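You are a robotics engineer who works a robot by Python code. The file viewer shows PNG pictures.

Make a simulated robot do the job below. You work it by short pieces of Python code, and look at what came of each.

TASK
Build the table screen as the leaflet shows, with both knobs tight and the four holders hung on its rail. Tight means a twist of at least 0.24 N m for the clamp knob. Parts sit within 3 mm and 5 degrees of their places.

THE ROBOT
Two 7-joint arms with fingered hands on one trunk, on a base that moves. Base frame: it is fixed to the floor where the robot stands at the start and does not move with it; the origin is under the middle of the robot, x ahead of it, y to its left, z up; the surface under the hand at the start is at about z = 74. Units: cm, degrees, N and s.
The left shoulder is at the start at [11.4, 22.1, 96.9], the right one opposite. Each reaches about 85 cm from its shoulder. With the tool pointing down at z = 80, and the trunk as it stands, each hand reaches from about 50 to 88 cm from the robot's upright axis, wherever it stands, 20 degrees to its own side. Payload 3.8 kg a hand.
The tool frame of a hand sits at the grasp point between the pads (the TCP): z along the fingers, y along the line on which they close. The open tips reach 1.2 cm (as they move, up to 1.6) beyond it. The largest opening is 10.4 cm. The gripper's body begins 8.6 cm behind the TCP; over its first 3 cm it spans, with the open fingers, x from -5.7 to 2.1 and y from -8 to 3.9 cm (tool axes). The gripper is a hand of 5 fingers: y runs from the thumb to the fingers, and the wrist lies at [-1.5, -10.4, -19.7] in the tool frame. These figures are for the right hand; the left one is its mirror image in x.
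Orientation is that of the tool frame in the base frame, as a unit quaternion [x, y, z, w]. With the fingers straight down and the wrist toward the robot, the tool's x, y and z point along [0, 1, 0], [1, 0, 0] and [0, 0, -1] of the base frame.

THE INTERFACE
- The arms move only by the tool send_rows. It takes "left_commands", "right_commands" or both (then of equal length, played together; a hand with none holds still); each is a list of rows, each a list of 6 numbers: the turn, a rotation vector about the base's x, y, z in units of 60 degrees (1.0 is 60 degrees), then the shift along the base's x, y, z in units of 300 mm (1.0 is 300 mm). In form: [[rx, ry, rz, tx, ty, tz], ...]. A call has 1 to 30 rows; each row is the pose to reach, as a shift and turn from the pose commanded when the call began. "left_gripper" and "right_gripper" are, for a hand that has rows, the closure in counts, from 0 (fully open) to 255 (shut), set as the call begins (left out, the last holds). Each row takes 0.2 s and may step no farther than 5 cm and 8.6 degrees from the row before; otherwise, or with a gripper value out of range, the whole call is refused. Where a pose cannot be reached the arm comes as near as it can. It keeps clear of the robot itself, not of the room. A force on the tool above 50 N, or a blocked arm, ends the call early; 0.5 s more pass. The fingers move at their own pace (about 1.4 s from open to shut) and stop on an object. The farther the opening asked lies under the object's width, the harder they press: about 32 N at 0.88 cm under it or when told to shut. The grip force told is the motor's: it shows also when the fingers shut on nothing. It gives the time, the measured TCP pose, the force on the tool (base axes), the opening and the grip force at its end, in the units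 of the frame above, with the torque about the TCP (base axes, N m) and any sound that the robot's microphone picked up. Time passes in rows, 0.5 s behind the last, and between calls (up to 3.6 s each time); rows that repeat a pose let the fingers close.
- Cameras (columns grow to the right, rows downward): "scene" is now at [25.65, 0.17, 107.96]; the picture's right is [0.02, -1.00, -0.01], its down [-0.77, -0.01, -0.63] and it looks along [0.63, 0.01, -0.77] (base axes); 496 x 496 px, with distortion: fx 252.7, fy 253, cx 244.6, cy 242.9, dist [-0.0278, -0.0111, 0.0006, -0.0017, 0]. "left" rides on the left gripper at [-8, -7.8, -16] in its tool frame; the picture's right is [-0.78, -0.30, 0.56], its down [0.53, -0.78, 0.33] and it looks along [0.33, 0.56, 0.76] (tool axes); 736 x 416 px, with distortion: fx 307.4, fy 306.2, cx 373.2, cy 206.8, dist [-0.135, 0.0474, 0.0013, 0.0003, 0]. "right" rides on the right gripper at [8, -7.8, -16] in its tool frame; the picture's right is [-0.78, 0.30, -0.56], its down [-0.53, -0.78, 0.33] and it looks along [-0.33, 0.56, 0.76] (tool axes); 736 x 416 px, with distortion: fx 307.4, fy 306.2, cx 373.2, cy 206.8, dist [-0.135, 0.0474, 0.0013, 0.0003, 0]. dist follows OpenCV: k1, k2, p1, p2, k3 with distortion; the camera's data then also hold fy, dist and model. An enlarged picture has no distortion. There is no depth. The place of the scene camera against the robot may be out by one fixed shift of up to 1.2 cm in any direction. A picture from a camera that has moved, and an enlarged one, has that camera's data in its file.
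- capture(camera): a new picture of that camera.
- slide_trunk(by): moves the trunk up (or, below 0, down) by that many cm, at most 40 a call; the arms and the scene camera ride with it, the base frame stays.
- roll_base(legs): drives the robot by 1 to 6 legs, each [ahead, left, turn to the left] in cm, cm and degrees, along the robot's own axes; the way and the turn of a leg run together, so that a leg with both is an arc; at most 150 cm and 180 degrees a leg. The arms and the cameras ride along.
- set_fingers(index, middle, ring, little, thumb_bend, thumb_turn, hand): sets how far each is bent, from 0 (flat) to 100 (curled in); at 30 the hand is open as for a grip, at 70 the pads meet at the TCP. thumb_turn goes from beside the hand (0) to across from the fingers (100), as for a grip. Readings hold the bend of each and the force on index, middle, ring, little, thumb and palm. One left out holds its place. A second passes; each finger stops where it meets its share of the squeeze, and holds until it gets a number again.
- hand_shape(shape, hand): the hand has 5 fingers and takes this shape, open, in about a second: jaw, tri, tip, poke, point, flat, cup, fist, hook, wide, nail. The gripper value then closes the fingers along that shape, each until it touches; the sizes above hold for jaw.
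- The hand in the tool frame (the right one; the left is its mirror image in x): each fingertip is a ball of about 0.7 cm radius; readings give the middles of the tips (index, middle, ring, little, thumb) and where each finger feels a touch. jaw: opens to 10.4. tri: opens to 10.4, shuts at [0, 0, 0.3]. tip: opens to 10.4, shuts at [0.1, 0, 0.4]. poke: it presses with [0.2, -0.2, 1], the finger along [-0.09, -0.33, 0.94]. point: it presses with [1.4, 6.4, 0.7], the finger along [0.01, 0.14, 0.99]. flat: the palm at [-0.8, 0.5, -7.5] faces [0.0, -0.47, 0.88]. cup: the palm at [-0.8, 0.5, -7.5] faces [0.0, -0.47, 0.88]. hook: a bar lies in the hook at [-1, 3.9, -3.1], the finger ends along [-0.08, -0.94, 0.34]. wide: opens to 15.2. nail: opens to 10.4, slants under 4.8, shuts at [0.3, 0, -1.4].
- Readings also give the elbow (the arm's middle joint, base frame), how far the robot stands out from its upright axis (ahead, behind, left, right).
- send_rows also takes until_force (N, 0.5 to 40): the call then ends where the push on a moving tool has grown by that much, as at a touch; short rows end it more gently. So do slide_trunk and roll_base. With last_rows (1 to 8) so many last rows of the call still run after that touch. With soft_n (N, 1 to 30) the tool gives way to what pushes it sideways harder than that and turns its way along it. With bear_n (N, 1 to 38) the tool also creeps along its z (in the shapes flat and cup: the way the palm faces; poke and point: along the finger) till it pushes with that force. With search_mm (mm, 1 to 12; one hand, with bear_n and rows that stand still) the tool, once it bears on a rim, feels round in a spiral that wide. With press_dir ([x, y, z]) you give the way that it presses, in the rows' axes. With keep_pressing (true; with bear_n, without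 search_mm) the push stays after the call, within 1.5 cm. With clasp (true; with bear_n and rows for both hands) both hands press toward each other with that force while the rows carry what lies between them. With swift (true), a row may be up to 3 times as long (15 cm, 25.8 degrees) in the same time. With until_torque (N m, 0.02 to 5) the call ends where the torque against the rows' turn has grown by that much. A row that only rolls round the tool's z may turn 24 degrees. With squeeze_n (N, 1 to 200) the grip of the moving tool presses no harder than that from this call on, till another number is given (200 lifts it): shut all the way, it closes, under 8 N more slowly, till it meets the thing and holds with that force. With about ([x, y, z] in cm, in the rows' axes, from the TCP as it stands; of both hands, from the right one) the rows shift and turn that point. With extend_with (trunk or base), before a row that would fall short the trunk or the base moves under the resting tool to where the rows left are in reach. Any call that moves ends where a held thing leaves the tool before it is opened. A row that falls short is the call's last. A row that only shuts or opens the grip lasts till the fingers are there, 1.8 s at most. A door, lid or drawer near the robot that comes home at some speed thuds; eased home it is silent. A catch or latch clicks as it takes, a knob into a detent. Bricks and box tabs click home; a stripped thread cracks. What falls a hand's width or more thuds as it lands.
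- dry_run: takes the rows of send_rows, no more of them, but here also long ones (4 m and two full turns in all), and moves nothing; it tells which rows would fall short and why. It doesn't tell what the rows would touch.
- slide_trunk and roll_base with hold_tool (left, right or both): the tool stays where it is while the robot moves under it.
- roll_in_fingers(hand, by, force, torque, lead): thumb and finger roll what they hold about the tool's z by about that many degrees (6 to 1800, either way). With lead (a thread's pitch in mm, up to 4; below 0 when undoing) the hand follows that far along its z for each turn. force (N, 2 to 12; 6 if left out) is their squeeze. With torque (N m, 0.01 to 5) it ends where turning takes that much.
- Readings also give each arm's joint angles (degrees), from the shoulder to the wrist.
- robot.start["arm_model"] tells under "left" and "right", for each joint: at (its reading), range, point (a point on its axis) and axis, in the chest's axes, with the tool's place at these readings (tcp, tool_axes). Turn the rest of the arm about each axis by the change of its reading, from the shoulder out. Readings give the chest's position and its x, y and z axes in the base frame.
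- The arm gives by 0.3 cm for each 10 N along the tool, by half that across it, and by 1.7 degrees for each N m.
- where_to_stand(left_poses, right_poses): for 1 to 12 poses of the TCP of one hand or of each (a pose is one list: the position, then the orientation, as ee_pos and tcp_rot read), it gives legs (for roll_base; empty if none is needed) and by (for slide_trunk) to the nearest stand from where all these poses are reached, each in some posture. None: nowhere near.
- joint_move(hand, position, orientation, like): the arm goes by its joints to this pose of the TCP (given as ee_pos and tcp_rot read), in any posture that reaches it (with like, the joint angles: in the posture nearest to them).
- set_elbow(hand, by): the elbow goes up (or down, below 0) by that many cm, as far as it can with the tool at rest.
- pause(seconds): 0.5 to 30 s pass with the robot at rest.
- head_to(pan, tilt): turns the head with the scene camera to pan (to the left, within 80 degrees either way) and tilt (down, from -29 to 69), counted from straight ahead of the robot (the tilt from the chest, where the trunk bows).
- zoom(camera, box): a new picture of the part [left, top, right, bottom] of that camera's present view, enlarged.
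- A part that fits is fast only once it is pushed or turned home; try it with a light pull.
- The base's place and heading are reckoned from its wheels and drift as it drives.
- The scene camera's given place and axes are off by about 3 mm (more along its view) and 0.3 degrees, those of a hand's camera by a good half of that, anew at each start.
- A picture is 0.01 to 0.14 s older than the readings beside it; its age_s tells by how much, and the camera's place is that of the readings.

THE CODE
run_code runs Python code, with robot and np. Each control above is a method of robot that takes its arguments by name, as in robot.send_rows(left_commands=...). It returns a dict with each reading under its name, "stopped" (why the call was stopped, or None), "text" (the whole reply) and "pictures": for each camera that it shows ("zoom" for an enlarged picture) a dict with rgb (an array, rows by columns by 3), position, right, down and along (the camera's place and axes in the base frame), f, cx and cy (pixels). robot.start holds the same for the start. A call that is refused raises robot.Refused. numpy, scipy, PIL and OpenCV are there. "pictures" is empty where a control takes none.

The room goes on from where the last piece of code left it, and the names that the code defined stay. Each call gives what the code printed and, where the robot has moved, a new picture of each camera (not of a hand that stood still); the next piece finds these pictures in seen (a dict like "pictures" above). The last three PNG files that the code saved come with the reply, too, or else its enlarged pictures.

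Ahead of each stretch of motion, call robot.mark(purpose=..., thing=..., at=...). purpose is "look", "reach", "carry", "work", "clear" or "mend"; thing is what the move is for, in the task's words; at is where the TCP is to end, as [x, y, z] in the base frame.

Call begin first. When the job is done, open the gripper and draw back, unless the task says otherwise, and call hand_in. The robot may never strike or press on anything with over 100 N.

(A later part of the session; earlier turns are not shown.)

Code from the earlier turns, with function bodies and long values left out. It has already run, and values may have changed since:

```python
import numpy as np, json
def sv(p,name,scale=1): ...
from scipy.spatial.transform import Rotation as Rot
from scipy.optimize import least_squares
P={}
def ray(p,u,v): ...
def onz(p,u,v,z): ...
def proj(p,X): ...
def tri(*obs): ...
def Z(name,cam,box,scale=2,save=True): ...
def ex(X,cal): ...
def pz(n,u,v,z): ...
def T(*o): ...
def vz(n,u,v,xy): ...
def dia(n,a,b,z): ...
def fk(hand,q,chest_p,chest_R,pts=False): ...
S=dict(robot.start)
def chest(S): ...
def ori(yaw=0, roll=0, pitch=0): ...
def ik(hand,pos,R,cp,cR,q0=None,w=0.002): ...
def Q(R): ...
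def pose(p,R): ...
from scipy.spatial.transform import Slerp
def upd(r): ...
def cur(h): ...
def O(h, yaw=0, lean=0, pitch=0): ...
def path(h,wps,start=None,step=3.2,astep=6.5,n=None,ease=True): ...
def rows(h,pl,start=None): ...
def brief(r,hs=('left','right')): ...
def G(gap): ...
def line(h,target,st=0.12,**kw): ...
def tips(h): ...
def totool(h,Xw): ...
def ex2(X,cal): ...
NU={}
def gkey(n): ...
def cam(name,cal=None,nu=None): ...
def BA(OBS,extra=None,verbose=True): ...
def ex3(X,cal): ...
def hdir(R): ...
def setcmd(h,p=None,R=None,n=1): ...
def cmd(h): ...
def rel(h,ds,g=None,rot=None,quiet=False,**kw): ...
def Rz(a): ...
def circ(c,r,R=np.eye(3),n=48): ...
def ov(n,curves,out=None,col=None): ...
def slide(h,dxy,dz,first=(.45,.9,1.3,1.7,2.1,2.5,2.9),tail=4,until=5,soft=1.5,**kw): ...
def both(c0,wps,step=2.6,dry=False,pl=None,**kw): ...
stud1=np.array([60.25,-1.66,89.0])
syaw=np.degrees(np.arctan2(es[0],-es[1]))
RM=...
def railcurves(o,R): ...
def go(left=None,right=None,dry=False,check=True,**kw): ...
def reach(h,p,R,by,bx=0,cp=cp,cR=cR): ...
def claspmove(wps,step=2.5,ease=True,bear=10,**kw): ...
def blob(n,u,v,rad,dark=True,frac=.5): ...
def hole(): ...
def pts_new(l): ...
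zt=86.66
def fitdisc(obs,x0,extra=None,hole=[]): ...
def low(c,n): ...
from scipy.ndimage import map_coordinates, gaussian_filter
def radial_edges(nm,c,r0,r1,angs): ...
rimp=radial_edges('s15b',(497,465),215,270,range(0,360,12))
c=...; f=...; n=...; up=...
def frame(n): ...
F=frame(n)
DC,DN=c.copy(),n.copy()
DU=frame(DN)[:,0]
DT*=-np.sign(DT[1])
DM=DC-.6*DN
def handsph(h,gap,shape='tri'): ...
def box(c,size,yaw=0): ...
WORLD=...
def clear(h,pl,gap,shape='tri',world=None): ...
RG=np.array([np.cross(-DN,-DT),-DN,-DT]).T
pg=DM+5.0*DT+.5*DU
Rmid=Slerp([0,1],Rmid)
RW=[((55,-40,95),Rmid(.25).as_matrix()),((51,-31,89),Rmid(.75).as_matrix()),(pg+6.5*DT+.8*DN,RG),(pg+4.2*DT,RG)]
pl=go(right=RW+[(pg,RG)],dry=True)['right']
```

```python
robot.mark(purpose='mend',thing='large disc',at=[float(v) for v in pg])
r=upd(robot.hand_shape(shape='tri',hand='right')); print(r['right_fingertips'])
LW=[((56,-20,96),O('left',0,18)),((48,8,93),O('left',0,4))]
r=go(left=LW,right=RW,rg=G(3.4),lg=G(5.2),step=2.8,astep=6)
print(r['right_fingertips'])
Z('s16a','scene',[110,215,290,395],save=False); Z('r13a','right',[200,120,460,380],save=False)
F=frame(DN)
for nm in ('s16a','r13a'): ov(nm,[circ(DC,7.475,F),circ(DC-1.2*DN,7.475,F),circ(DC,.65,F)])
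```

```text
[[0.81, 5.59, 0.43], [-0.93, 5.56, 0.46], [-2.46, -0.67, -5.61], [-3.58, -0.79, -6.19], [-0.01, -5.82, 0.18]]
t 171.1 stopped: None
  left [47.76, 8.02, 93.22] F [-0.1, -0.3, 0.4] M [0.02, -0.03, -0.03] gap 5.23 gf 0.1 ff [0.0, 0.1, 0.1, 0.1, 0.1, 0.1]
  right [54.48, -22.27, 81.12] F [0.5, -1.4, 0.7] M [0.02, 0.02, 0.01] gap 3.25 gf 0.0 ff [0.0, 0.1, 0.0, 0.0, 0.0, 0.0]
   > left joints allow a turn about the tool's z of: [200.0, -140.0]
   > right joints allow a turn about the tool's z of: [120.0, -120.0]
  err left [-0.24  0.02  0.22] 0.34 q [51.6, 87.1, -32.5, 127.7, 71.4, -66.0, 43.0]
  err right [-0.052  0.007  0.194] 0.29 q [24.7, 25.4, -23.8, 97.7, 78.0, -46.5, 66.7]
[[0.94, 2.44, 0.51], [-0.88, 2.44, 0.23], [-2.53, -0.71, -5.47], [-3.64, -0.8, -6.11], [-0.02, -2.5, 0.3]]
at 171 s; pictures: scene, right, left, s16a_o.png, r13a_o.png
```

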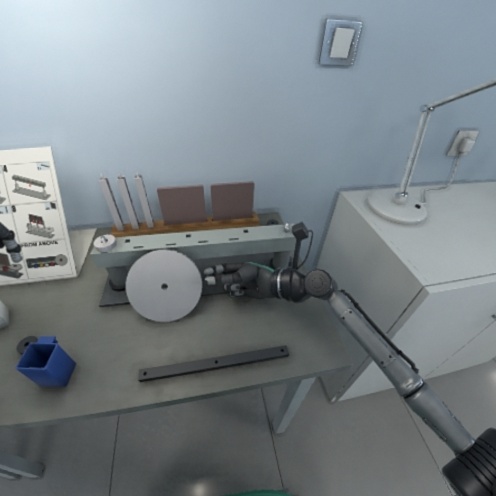

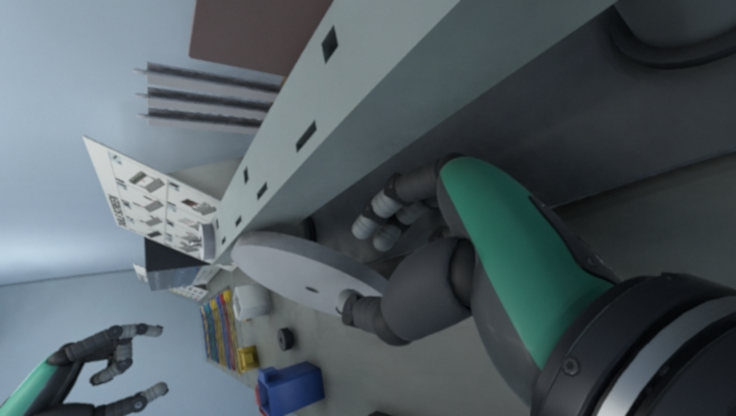

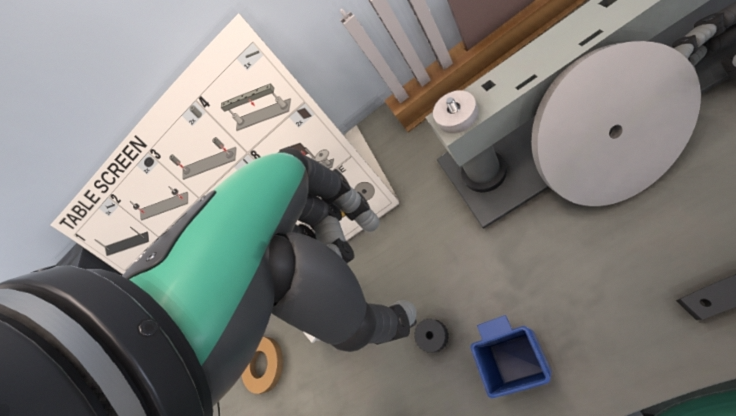

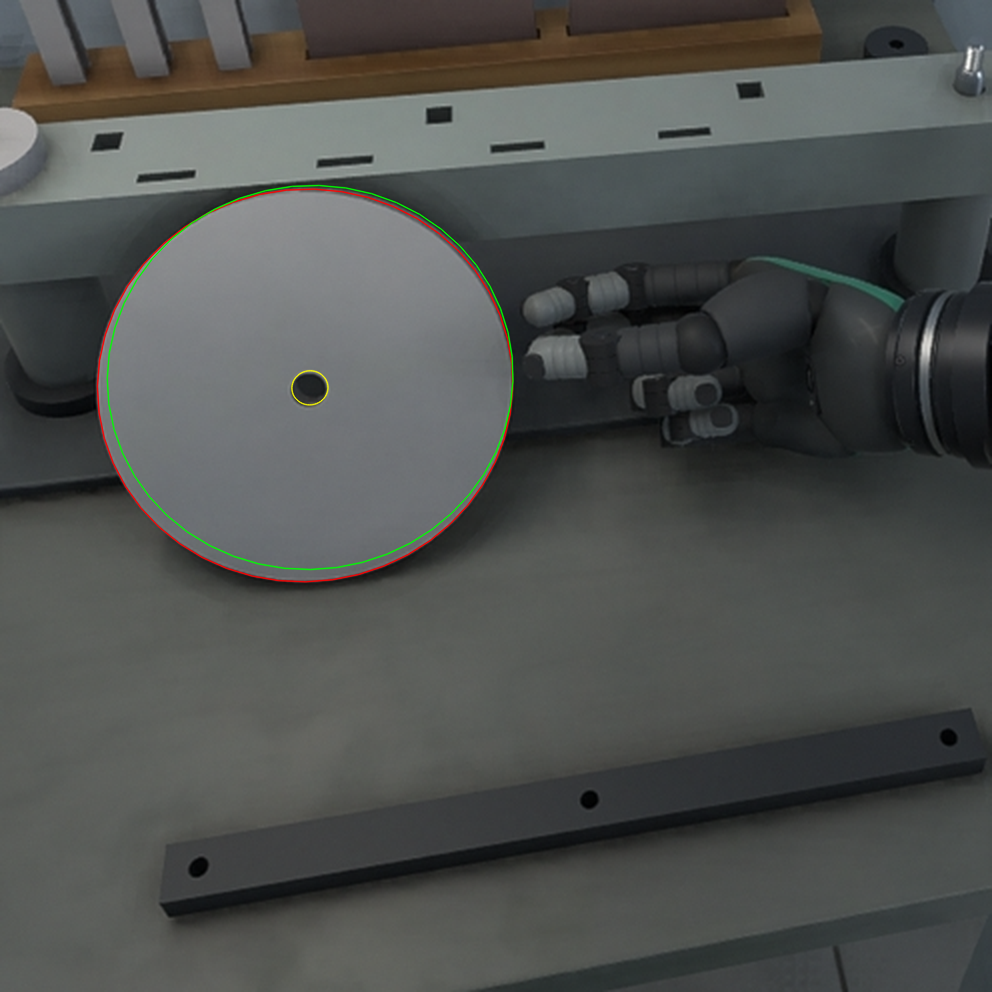

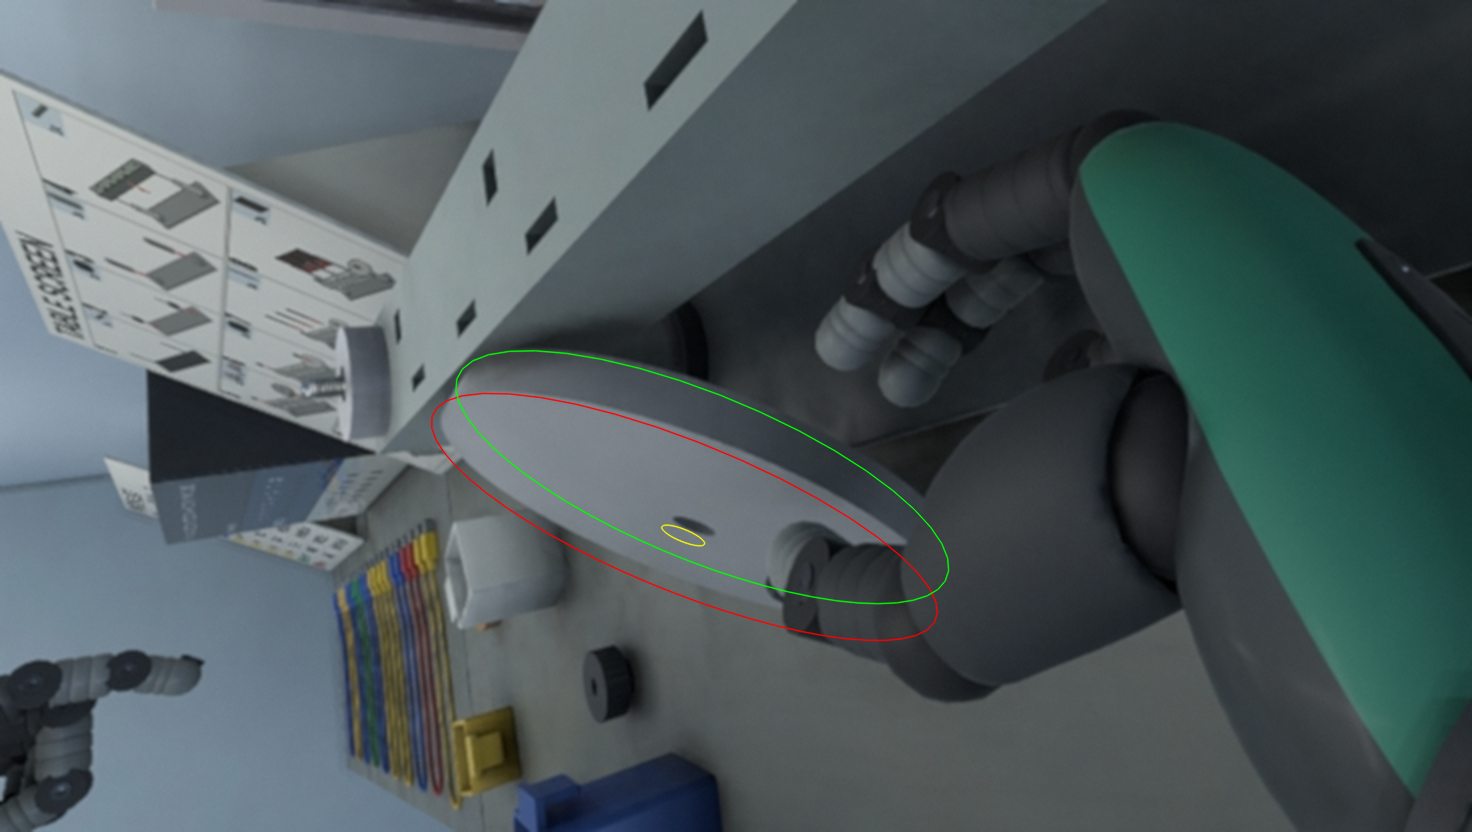

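```python
P['l17']=seen['left']
Z('l17a','left',[400,20,736,230],save=False); Z('l17b','left',[380,270,600,416],save=False)
hl=blob('l17a',*proj(cam('l17a'),DC)[0],70,frac=.15)
riml=[q for q in radial_edges('l17a',hl,150,420,range(0,110,10))]
c,n,f=fitdisc([('s15b',rimp),('r13a',[(441,420),(455,400),(500,391),(560,394),(640,413),(720,441),(800,478),(870,521),(470,470),(540,514),(620,553),(700,583),(770,604)])],[53.2,-13.1,80.8,.06,-.93],extra=lambda c,n:[(low(c,n)-74.1)/.1],hole=[('s15b',500,468),('r13a',693,525),('l17a',)+hl])
print(c,n,np.degrees(np.arccos(n[2])),np.abs(f).mean())
DC,DN=c.copy(),n.copy(); DU=frame(DN)[:,0]; DT=np.cross(DN,DU); DT*=-np.sign(DT[1]); DM=DC-.6*DN
RG=np.array([np.cross(-DN,-DT),-DN,-DT]).T
pg=DM+5.1*DT+.5*DU
print(clear('right',[(pg,RG)],3.2))
r=go(right=[(pg,RG)],step=.7,until_force=3)
if not r['stopped']:
    r=rel('right',[[0,0,0]]*2,g=255,squeeze_n=26)
    print(r['right_fingertips'])
Z('r13b','right',[200,120,460,380])
```

```text
[ 53.442 -13.045  80.521] [-0.824 -0.037  0.565] 55.618437266769455 2.9468482621829883
{'table': (0.9, 11), 'rail': (1.8, 5), 'plate': (0.6, 13)}
t 174.2 stopped: None
  right [54.3, -18.2, 80.47] F [-0.4, -0.3, -0.6] M [0.0, 0.02, 0.0] gap 3.25 gf 0.0 ff [0.0, 0.1, 0.0, 0.0, 0.1, 0.0]
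   > right joints allow a turn about the tool's z of: [120.0, -110.0]
  err right [-0.147 -0.095 -0.125] 0.57 q [25.5, 20.7, -27.6, 96.6, 71.3, -42.5, 69.1]
t 175.9 stopped: None
  right [54.33, -18.19, 80.46] F [0.1, 0.0, -0.3] M [0.01, 0.03, -0.02] gap 0.35 gf 26.2 ff [14.6, 10.0, 0.0, 0.1, 24.3, 0.1]
   > left_mean force: [0.17, 0.0, -0.16]
   > right_mean force: [-0.02, -0.01, 0.33]
   > right_touch: [[0.9, 0.11, 0.5], [-0.98, 0.22, 0.33], -, -, [-0.06, -0.99, 0.31]]
   > right joints allow a turn about the tool's z of: [120.0, -110.0]
[[0.86, 0.5, 0.47], [-0.95, 0.55, 0.39], [-2.53, -0.73, -5.88], [-3.57, -0.79, -6.38], [-0.07, -1.52, 0.31]]
at 176 s; pictures: scene, right, r13b.png
```

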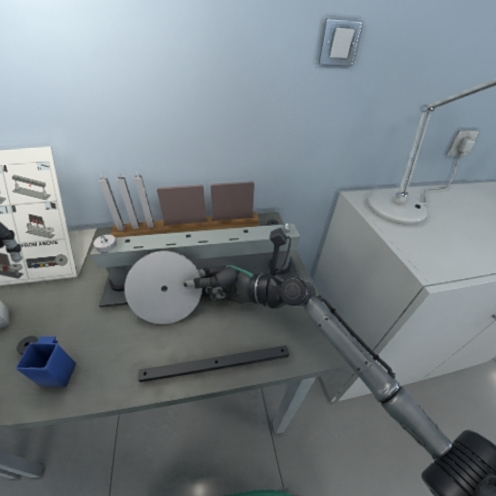

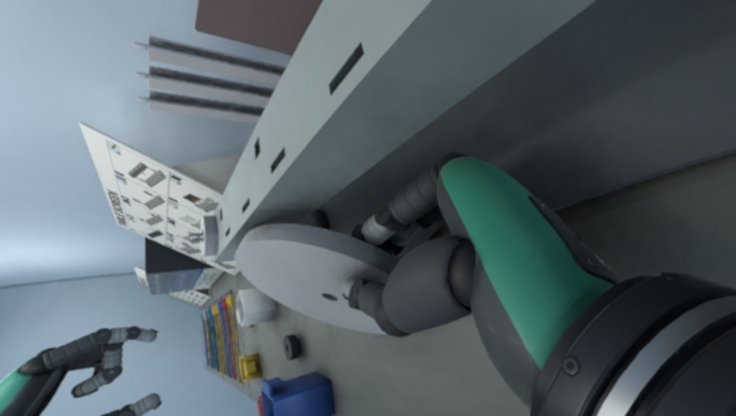

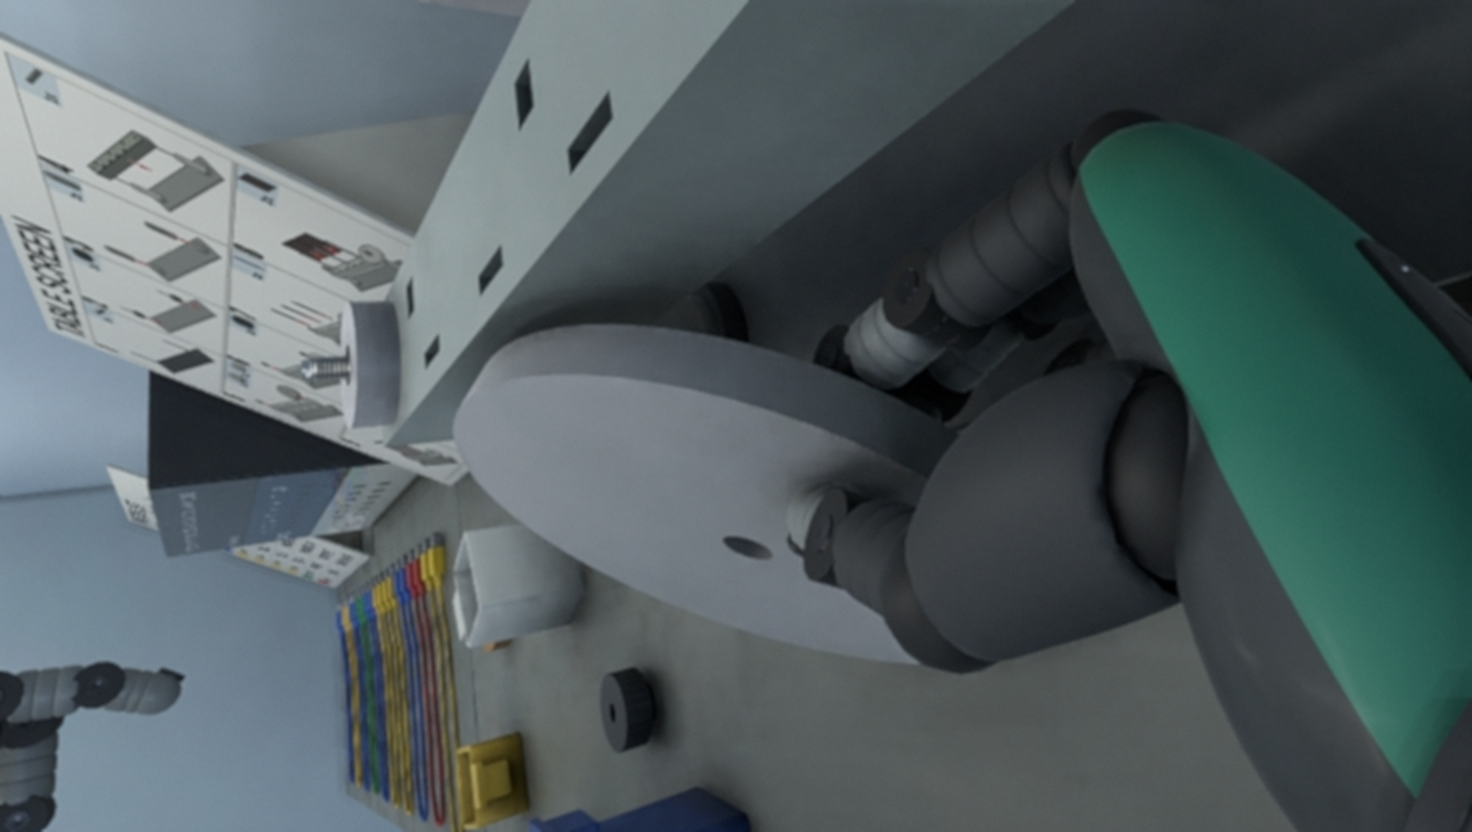

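```python
robot.mark(purpose='carry',thing='large disc',at=[60.5,-44.6,87])
RF=Rz(-12)@np.array([[1,0,0],[0,0,-1],[0,1,0.]]).T
dt=np.array([-.5,-1.0,5.1])   # top centre of the disc in the tool frame, roughly
s2=np.array([61.62,-39.68,89.0])
pf=s2+[0,0,3.8]-RF@dt
p,R=cmd('right'); sl=Slerp([0,1],Rot.from_matrix([R,RF]))
RW=[(p+[-1.6,0,2.2],R),(p+[-4,-3,6.5],sl(.15).as_matrix()),((49.5,-33,91.5),sl(.7).as_matrix()),((53,-43,92.6),RF),(pf,RF)]
pl=go(right=RW,dry=True,step=2.4,astep=6)['right']
rimT=np.vstack([circ([0,0,0],7.5)[:,[0,2,1]]+dt,circ([0,0,0],7.5)[:,[0,2,1]]+dt+[0,1.2,0]])
def clearpts(pl,Pts,world=None):
    out={}
    for k,(bc,bs,bR) in (world or WORLD).items():
        ds=[]
        for p_,R_ in pl:
            q=np.abs((p_+Pts@R_.T-bc)@bR)-bs; ds.append((np.linalg.norm(np.maximum(q,0),axis=1)+np.minimum(q.max(1),0)).min())
        if min(ds)<4: out[k]=np.round(ds,1)[:30]
    return out
print(clear('right',pl,.4)); print(clearpts(pl,rimT))
r=go(right=RW,step=2.4,astep=6)
Z('s17a','scene',[235,165,365,295]); Z('r14a','right',[200,120,460,380])
```

```text
19 ['every row is in reach']
{'table': (1.7, 11), 'rail': (1.7, 5), 'plate': (1.6, 12), 'stud2': (3.8, 25)}
{'table': array([ 0.6,  2.2,  4.4,  6.4,  8.1,  9.7, 11.3, 12.7, 14. , 15.1, 16. ,
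       16.7, 17.4, 18. , 18.3, 18.2, 17.9, 17.6, 17.5]), 'rail': array([0.7, 2.4, 4.2, 5.6, 6.2, 6.6, 6.9, 7.1, 7.2, 7. , 6.8, 6.5, 6.2,
       5.9, 5.7, 5.6, 5.3, 5.1, 4.9]), 'sp1': array([ 3.8,  4.6,  5.8,  7.3,  8.6, 10.1, 12.1, 14.1, 16.3, 18.4, 20.6,
       22.9, 25. , 26.6, 27.3, 27.9, 28.3, 28.4, 28.5]), 'stud2': array([20.1, 20.2, 19.8, 18.8, 17.5, 15.9, 14.2, 12.4, 10.7,  9.2,  7.6,
        5.9,  4.6,  3.7,  3.4,  3.5,  4.8,  6.4,  7.1])}
t 180.2 stopped: None
  right [60.99, -44.7, 91.59] F [0.0, 0.3, -0.3] M [-0.08, -0.01, 0.03] gap 0.03 gf 26.0 ff [16.8, 11.2, 0.1, 0.0, 26.6, 0.1]
   > right_touch: [[1.03, 0.19, 0.5], [-0.67, -0.08, 0.23], -, -, [0.39, -1.06, 0.3]]
   > right joints allow a turn about the tool's z of: [50.0, -180.0]
  err right [-0.059  0.073 -0.21 ] 0.27 q [49.2, 40.7, -12.3, 77.3, 93.3, -91.4, 114.2]
at 180 s; pictures: scene, right, s17a.png, r14a.png
```

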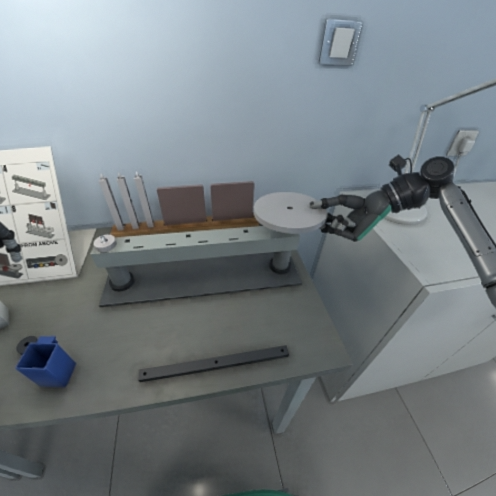

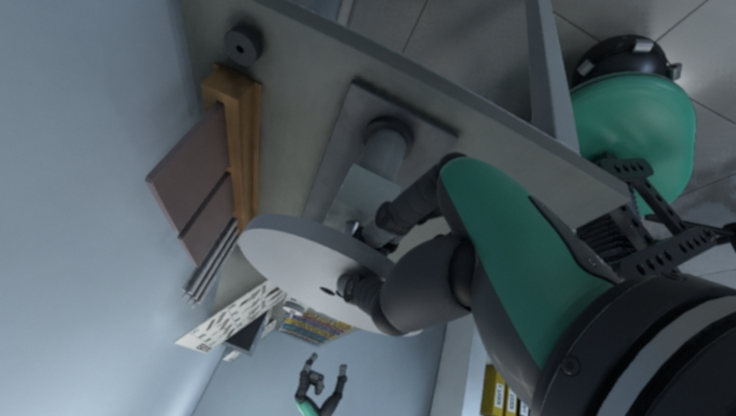

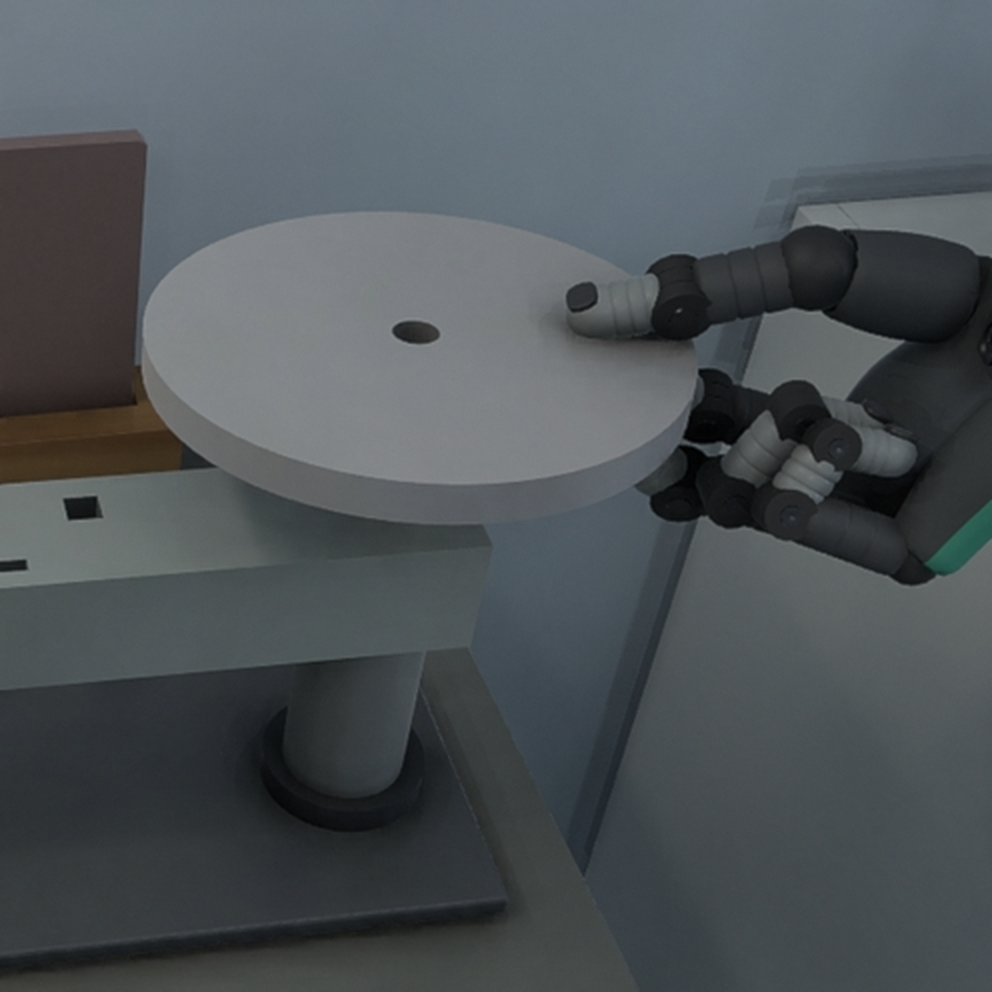

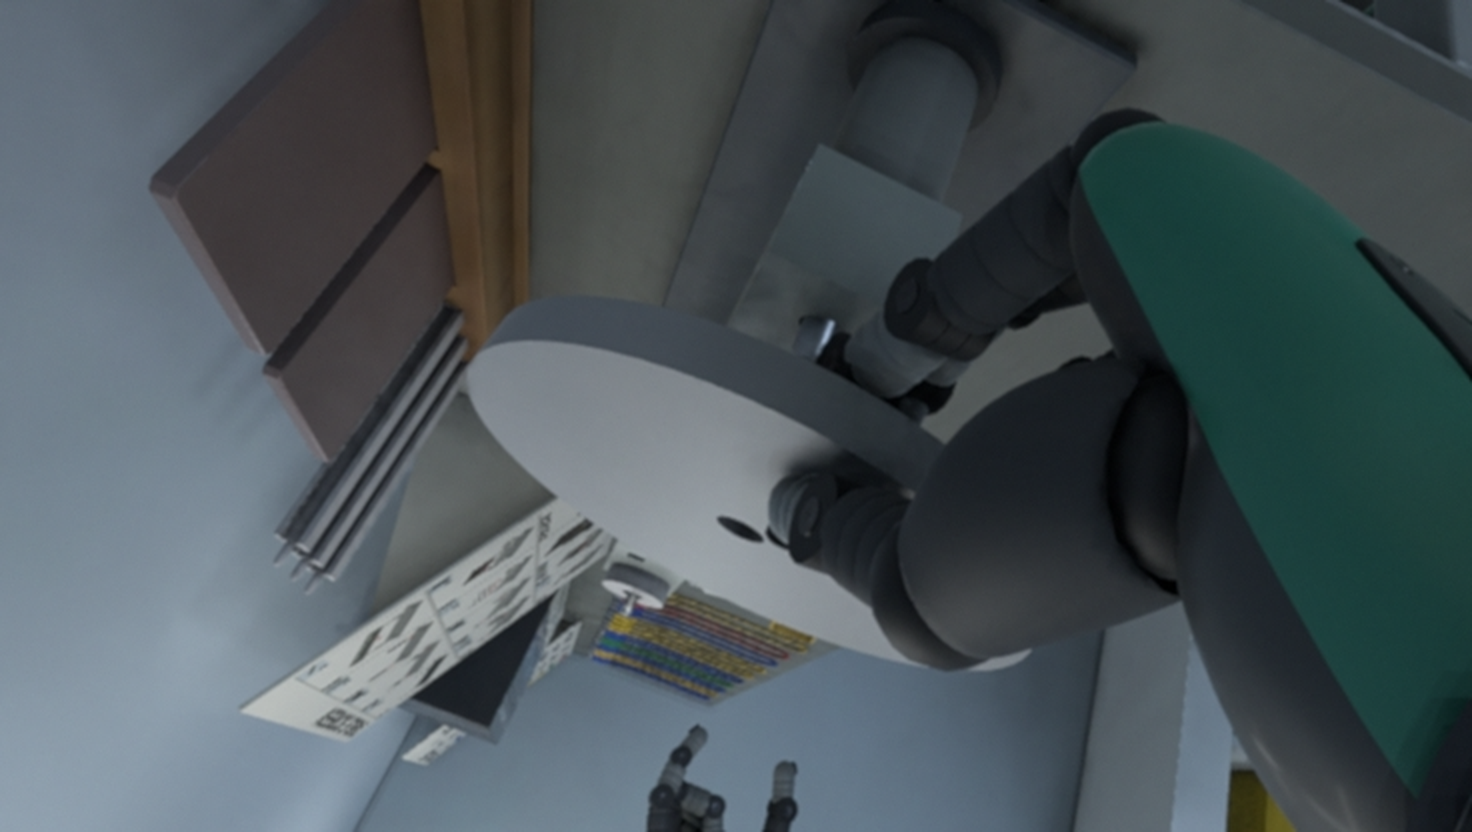

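```python
RM.update(FRt=np.array([-2.285,-40.37,0]),FRb=np.array([-2.285,-40.37,-3.97]),BRt=np.array([2.285,-40.37,0]),BRb=np.array([2.285,-40.37,-3.97]),stud2=np.array([0,-37.89,2.34]),stud1=np.array([0,0,2.34]))
def fitrail(obs,free=(),x0=None,sig=(.1,.2)):
    gs=[gkey(n) for n in free]
    def res(x):
        nu=dict(NU); nu.update({g:x[4+6*i:10+6*i] for i,g in enumerate(gs)}); R=Rz(x[3]); r=[(x[2]-86.66)/.08]
        for i in range(len(gs)): r+=list(x[4+6*i:10+6*i]/np.repeat(sig,3))
        C={n:cam(n,nu=nu) for n in {o[0] for o in obs}}
        for n,k,u,v in obs: r+=list((proj(C[n],x[:3]+R@RM[k])[0]-[u,v])/1.5)
        return np.array(r)
    s=least_squares(res,np.r_[x0 if x0 is not None else [60.1,-1.7,86.66,2.3],np.zeros(6*len(gs))],loss='soft_l1')
    for i,g in enumerate(gs): NU[g]=s.x[4+6*i:10+6*i]; print('nu',g[0],NU[g])
    print('rail',s.x[:4],'res',(np.abs(s.fun[1+6*len(gs):]).reshape(-1,2).max(1)*1.5).round(1)); return s.x[:4]
SOBS=[('s15b','railSq1',257.5,170),('s15b','railSq2',656,138.5),('s15b','slot1',328.5,212),('s15b','slot2',543.5,193.5),('s15b','slot3',751,176.5),('s15b','slot4',951,160),('s15a','stud2',467,526),('s15a','railSq3',58,610),('s17a','FRt',492,545),('s17a','FRb',472,647)]
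rl=fitrail(SOBS+[('r14a','BRb',820,145),('r14a','FRb',961,214),('r14a','BRt',768,252),('r14a','stud1',627,612)],free=['r14a'])
def rp(k): return rl[:3]+Rz(rl[3])@(RM[k] if isinstance(k,str) else np.array(k,float))
print(rp('stud2'))
rs=[(144,325),(158,288),(200,254),(270,225),(370,211),(460,219),(550,243),(620,270),(695,360),(688,402),(650,440),(580,471),(470,485),(370,474),(270,443),(190,396),(155,360)]
rr=[(468,375),(480,351),(520,340),(580,345),(660,365),(740,394),(820,432),(880,470),(480,415),(520,465),(580,515),(660,562),(740,602),(830,638)]
c,n,f=fitdisc([('s17a',rs),('r14a',rr)],[61.6,-39.6,92.3,0,0],hole=[('s17a',416,332),('r14a',740,529.5)])
print(c,n,np.degrees(np.arccos(n[2])),f.round(1))
F=frame(n)
for nm in ('s17a','r14a'): ov(nm,[circ(c,7.475,F),circ(c-1.2*n,7.475,F),circ(c,.65,F),circ(rp('stud2')-[0,0,2.34],.6)]+railcurves(rl[:3],Rz(rl[3]))[:2])
```

```text
nu r [ 0.041  0.018  0.072  0.027  0.007 -0.163]
rail [60.092 -1.771 86.674  2.428] res [1.  0.3 0.4 0.8 0.9 0.3 4.6 0.4 1.7 3.3 1.1 1.5 0.2 0.5]
[ 61.698 -39.627  89.014]
[ 61.691 -39.618  92.703] [0.079 0.017 0.997] 4.646986700588827 [-0.1 -0.6 -2.9 -1.2  1.4 -2.8 -7.1 -1.3 -1.5 -0.5 -0.7  0.1 -0.5 -4.5
 -8.1 -7.2 -2.7 -1.5 -0.2 -0.2 -0.9 -0.9  0.3  0.8 -2.2 -0.9  3.8  8.7
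 -0.2 -2.5 -1.5  0.2  0.7 -0.1 -1.7]
at 180 s; pictures: s17a_o.png, r14a_o.png
```

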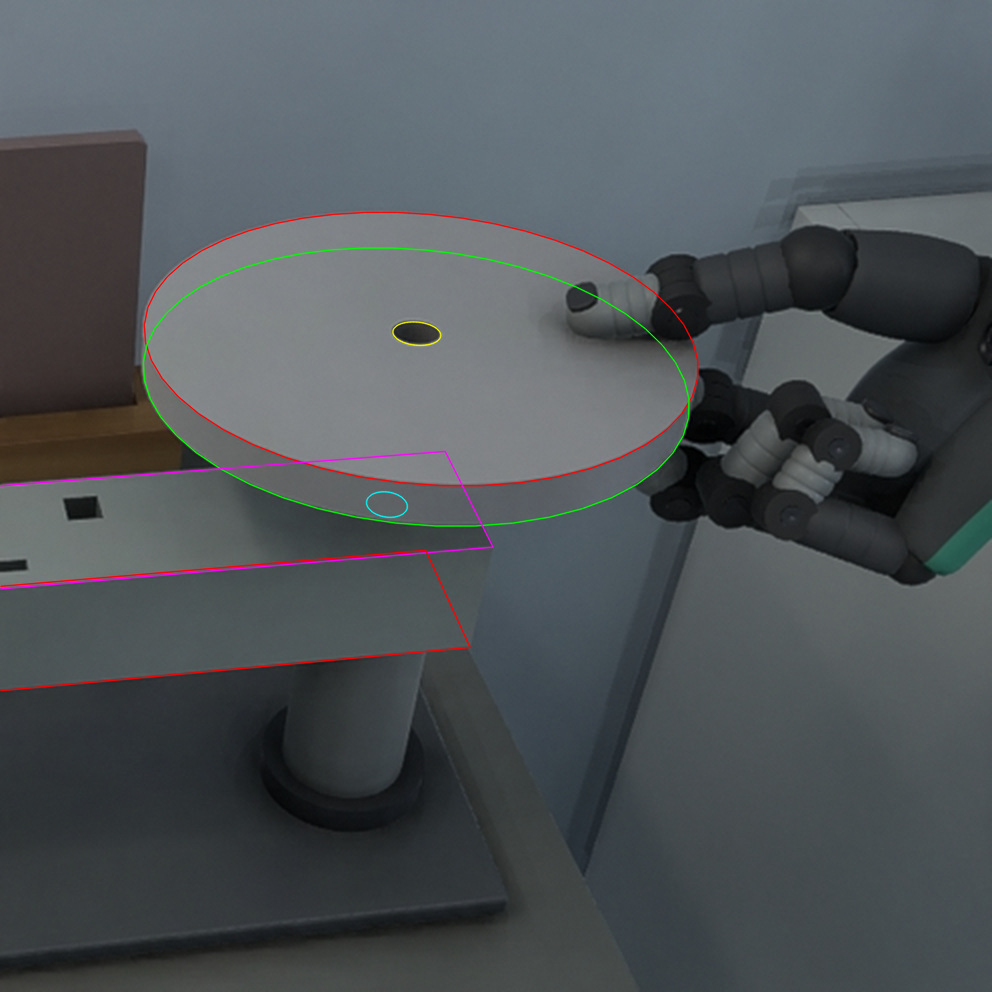

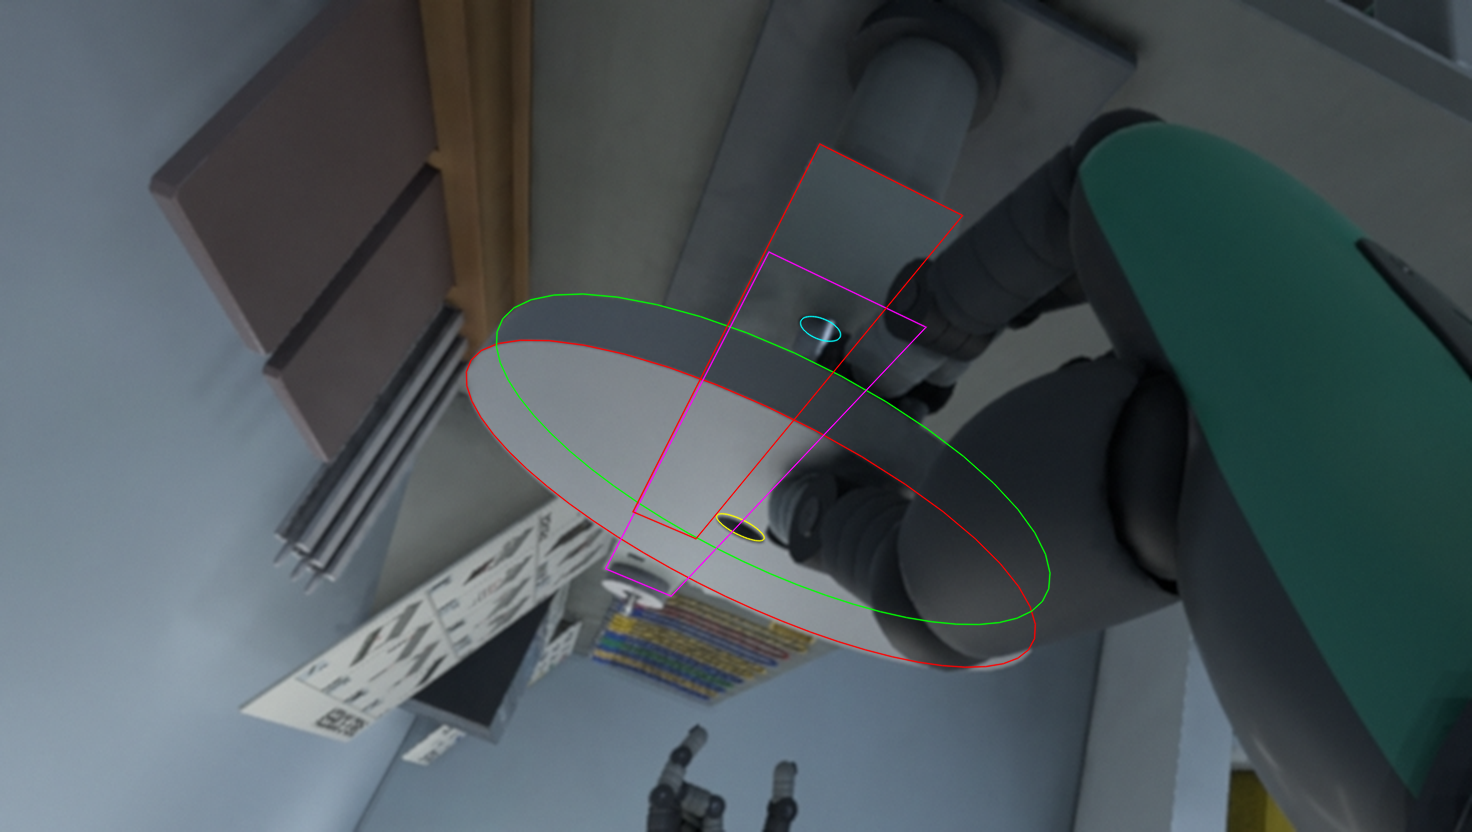

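```python
def align(a,b):
    a=np.array(a,float)/np.linalg.norm(a); b=np.array(b,float)/np.linalg.norm(b); v=np.cross(a,b); s=np.linalg.norm(v)
    return Rot.from_rotvec(v/max(s,1e-9)*np.arctan2(s,a@b)).as_matrix()
def moveobj(h,c_now,dR,c_new):
    p,R=cmd(h); return (np.array(c_new,float)+dR@(p-c_now),dR@R)
dR=align(n,[0,0,1]); s2=rp('stud2')+[-.03,-.02,0]
w1=moveobj('right',c,dR,s2+[0,0,1.9]); w2=moveobj('right',c,dR,s2+[0,0,0.0])
r=go(right=[w1,w2],step=.45,astep=2,until_force=3,ease=False)
Z('s17b','scene',[260,200,315,255]); Z('r14b','right',[300,265,360,315])
```

```text
t 182.4 stopped: None
  right [61.15, -44.68, 87.83] F [-0.3, -0.3, -1.5] M [-0.07, -0.01, 0.03] gap 0.03 gf 25.5 ff [14.8, 11.9, 0.0, 0.0, 25.2, 0.1]
   > right_touch: [[0.9, 0.13, 0.54], [-0.57, 0.16, 0.55], -, -, [0.1, -1.05, 0.28]]
   > right joints allow a turn about the tool's z of: [50.0, -160.0]
  err right [ 0.058  0.085 -0.093] 0.26 q [44.0, 39.3, -10.8, 76.3, 92.7, -86.3, 106.0]
at 182 s; pictures: scene, right, s17b.png, r14b.png
```

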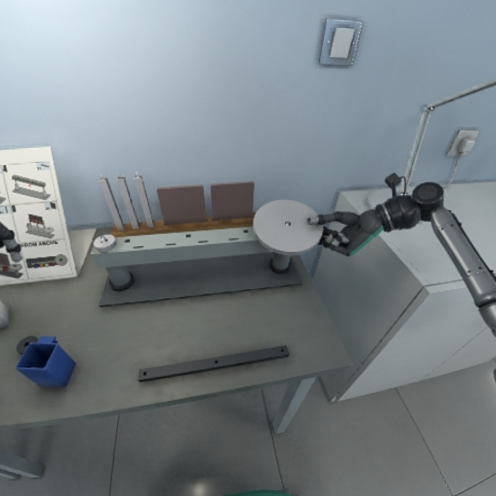

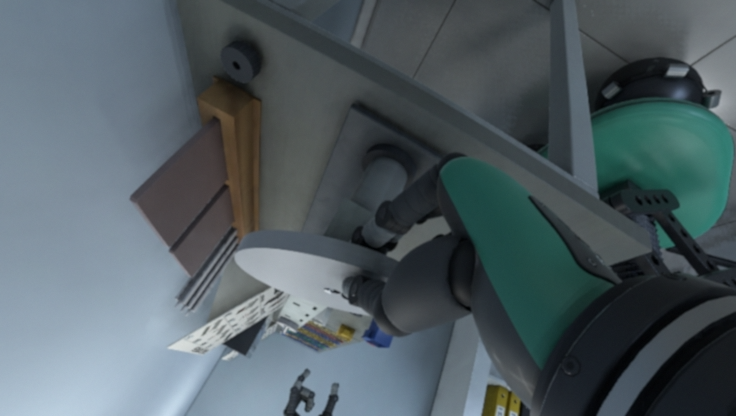

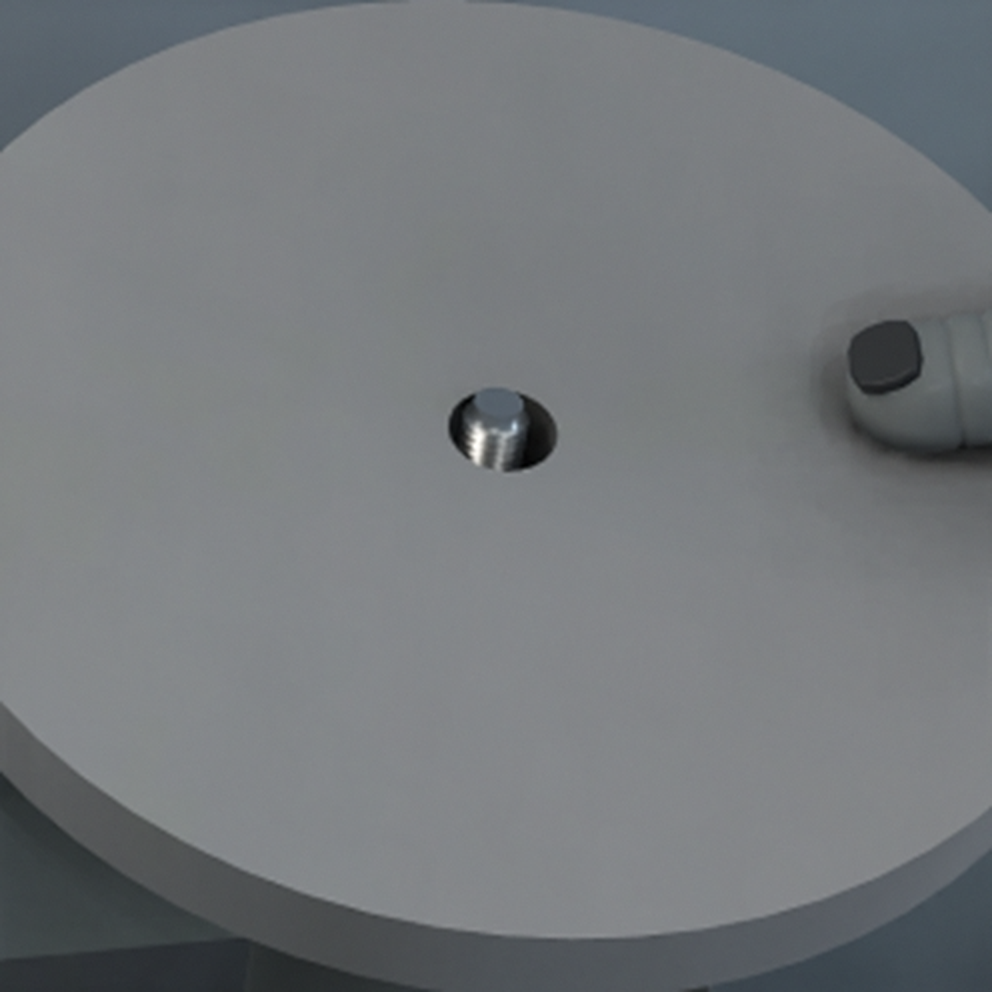

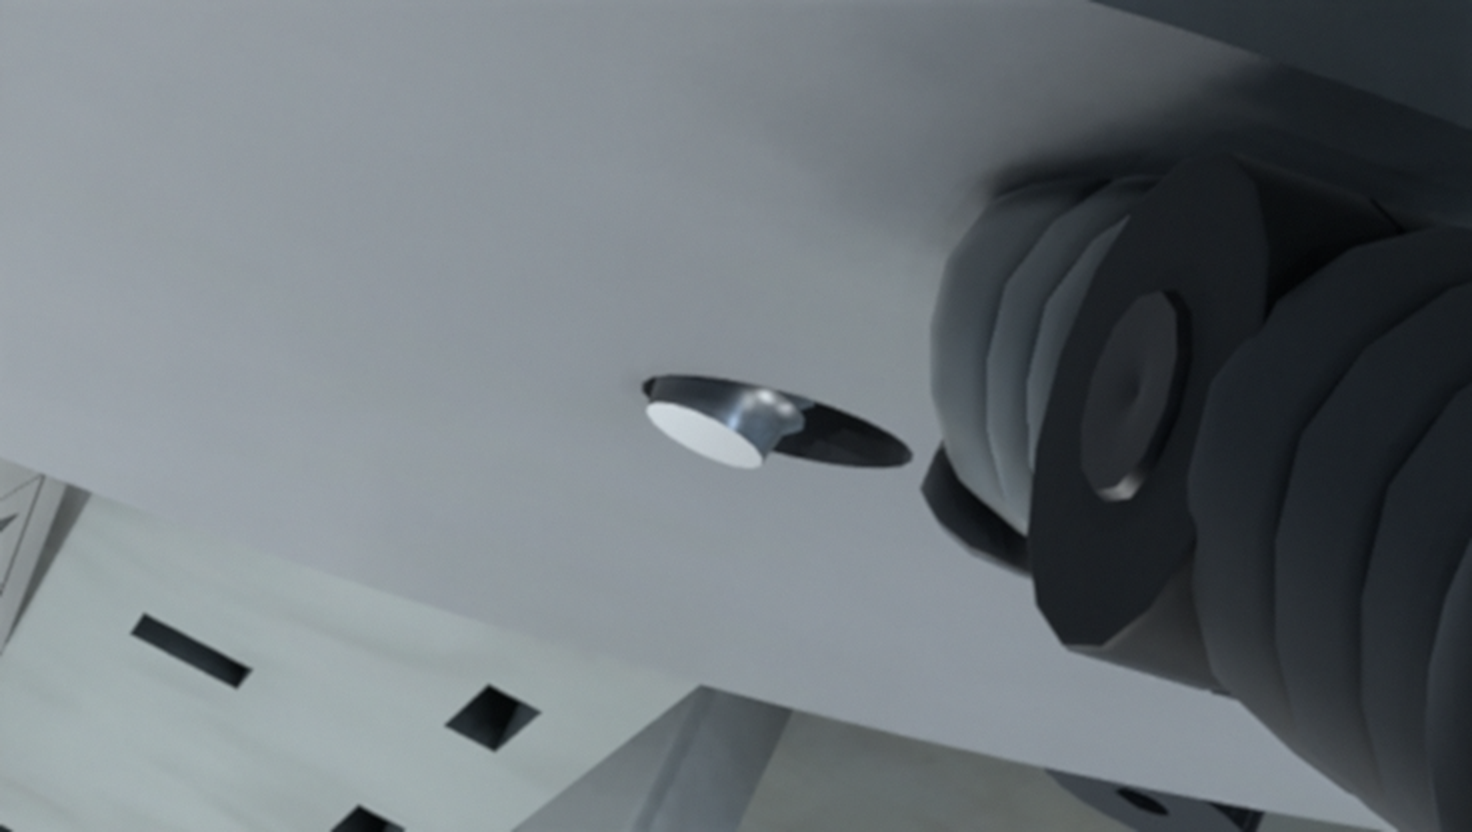

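```python
Z('s17c','scene',[235,175,355,295]); Z('r14c','right',[220,190,440,350])
print(T(('s17b',498,403),('r14b',704,435)),T(('s17b',503,430),('r14b',778,421)))
```

```text
(array([ 61.764, -39.64 ,  89.042]), [0.03, 0.03]) (array([ 61.489, -39.666,  88.833]), [0.02, 0.02])
at 182 s; pictures: s17c.png, r14c.png
```

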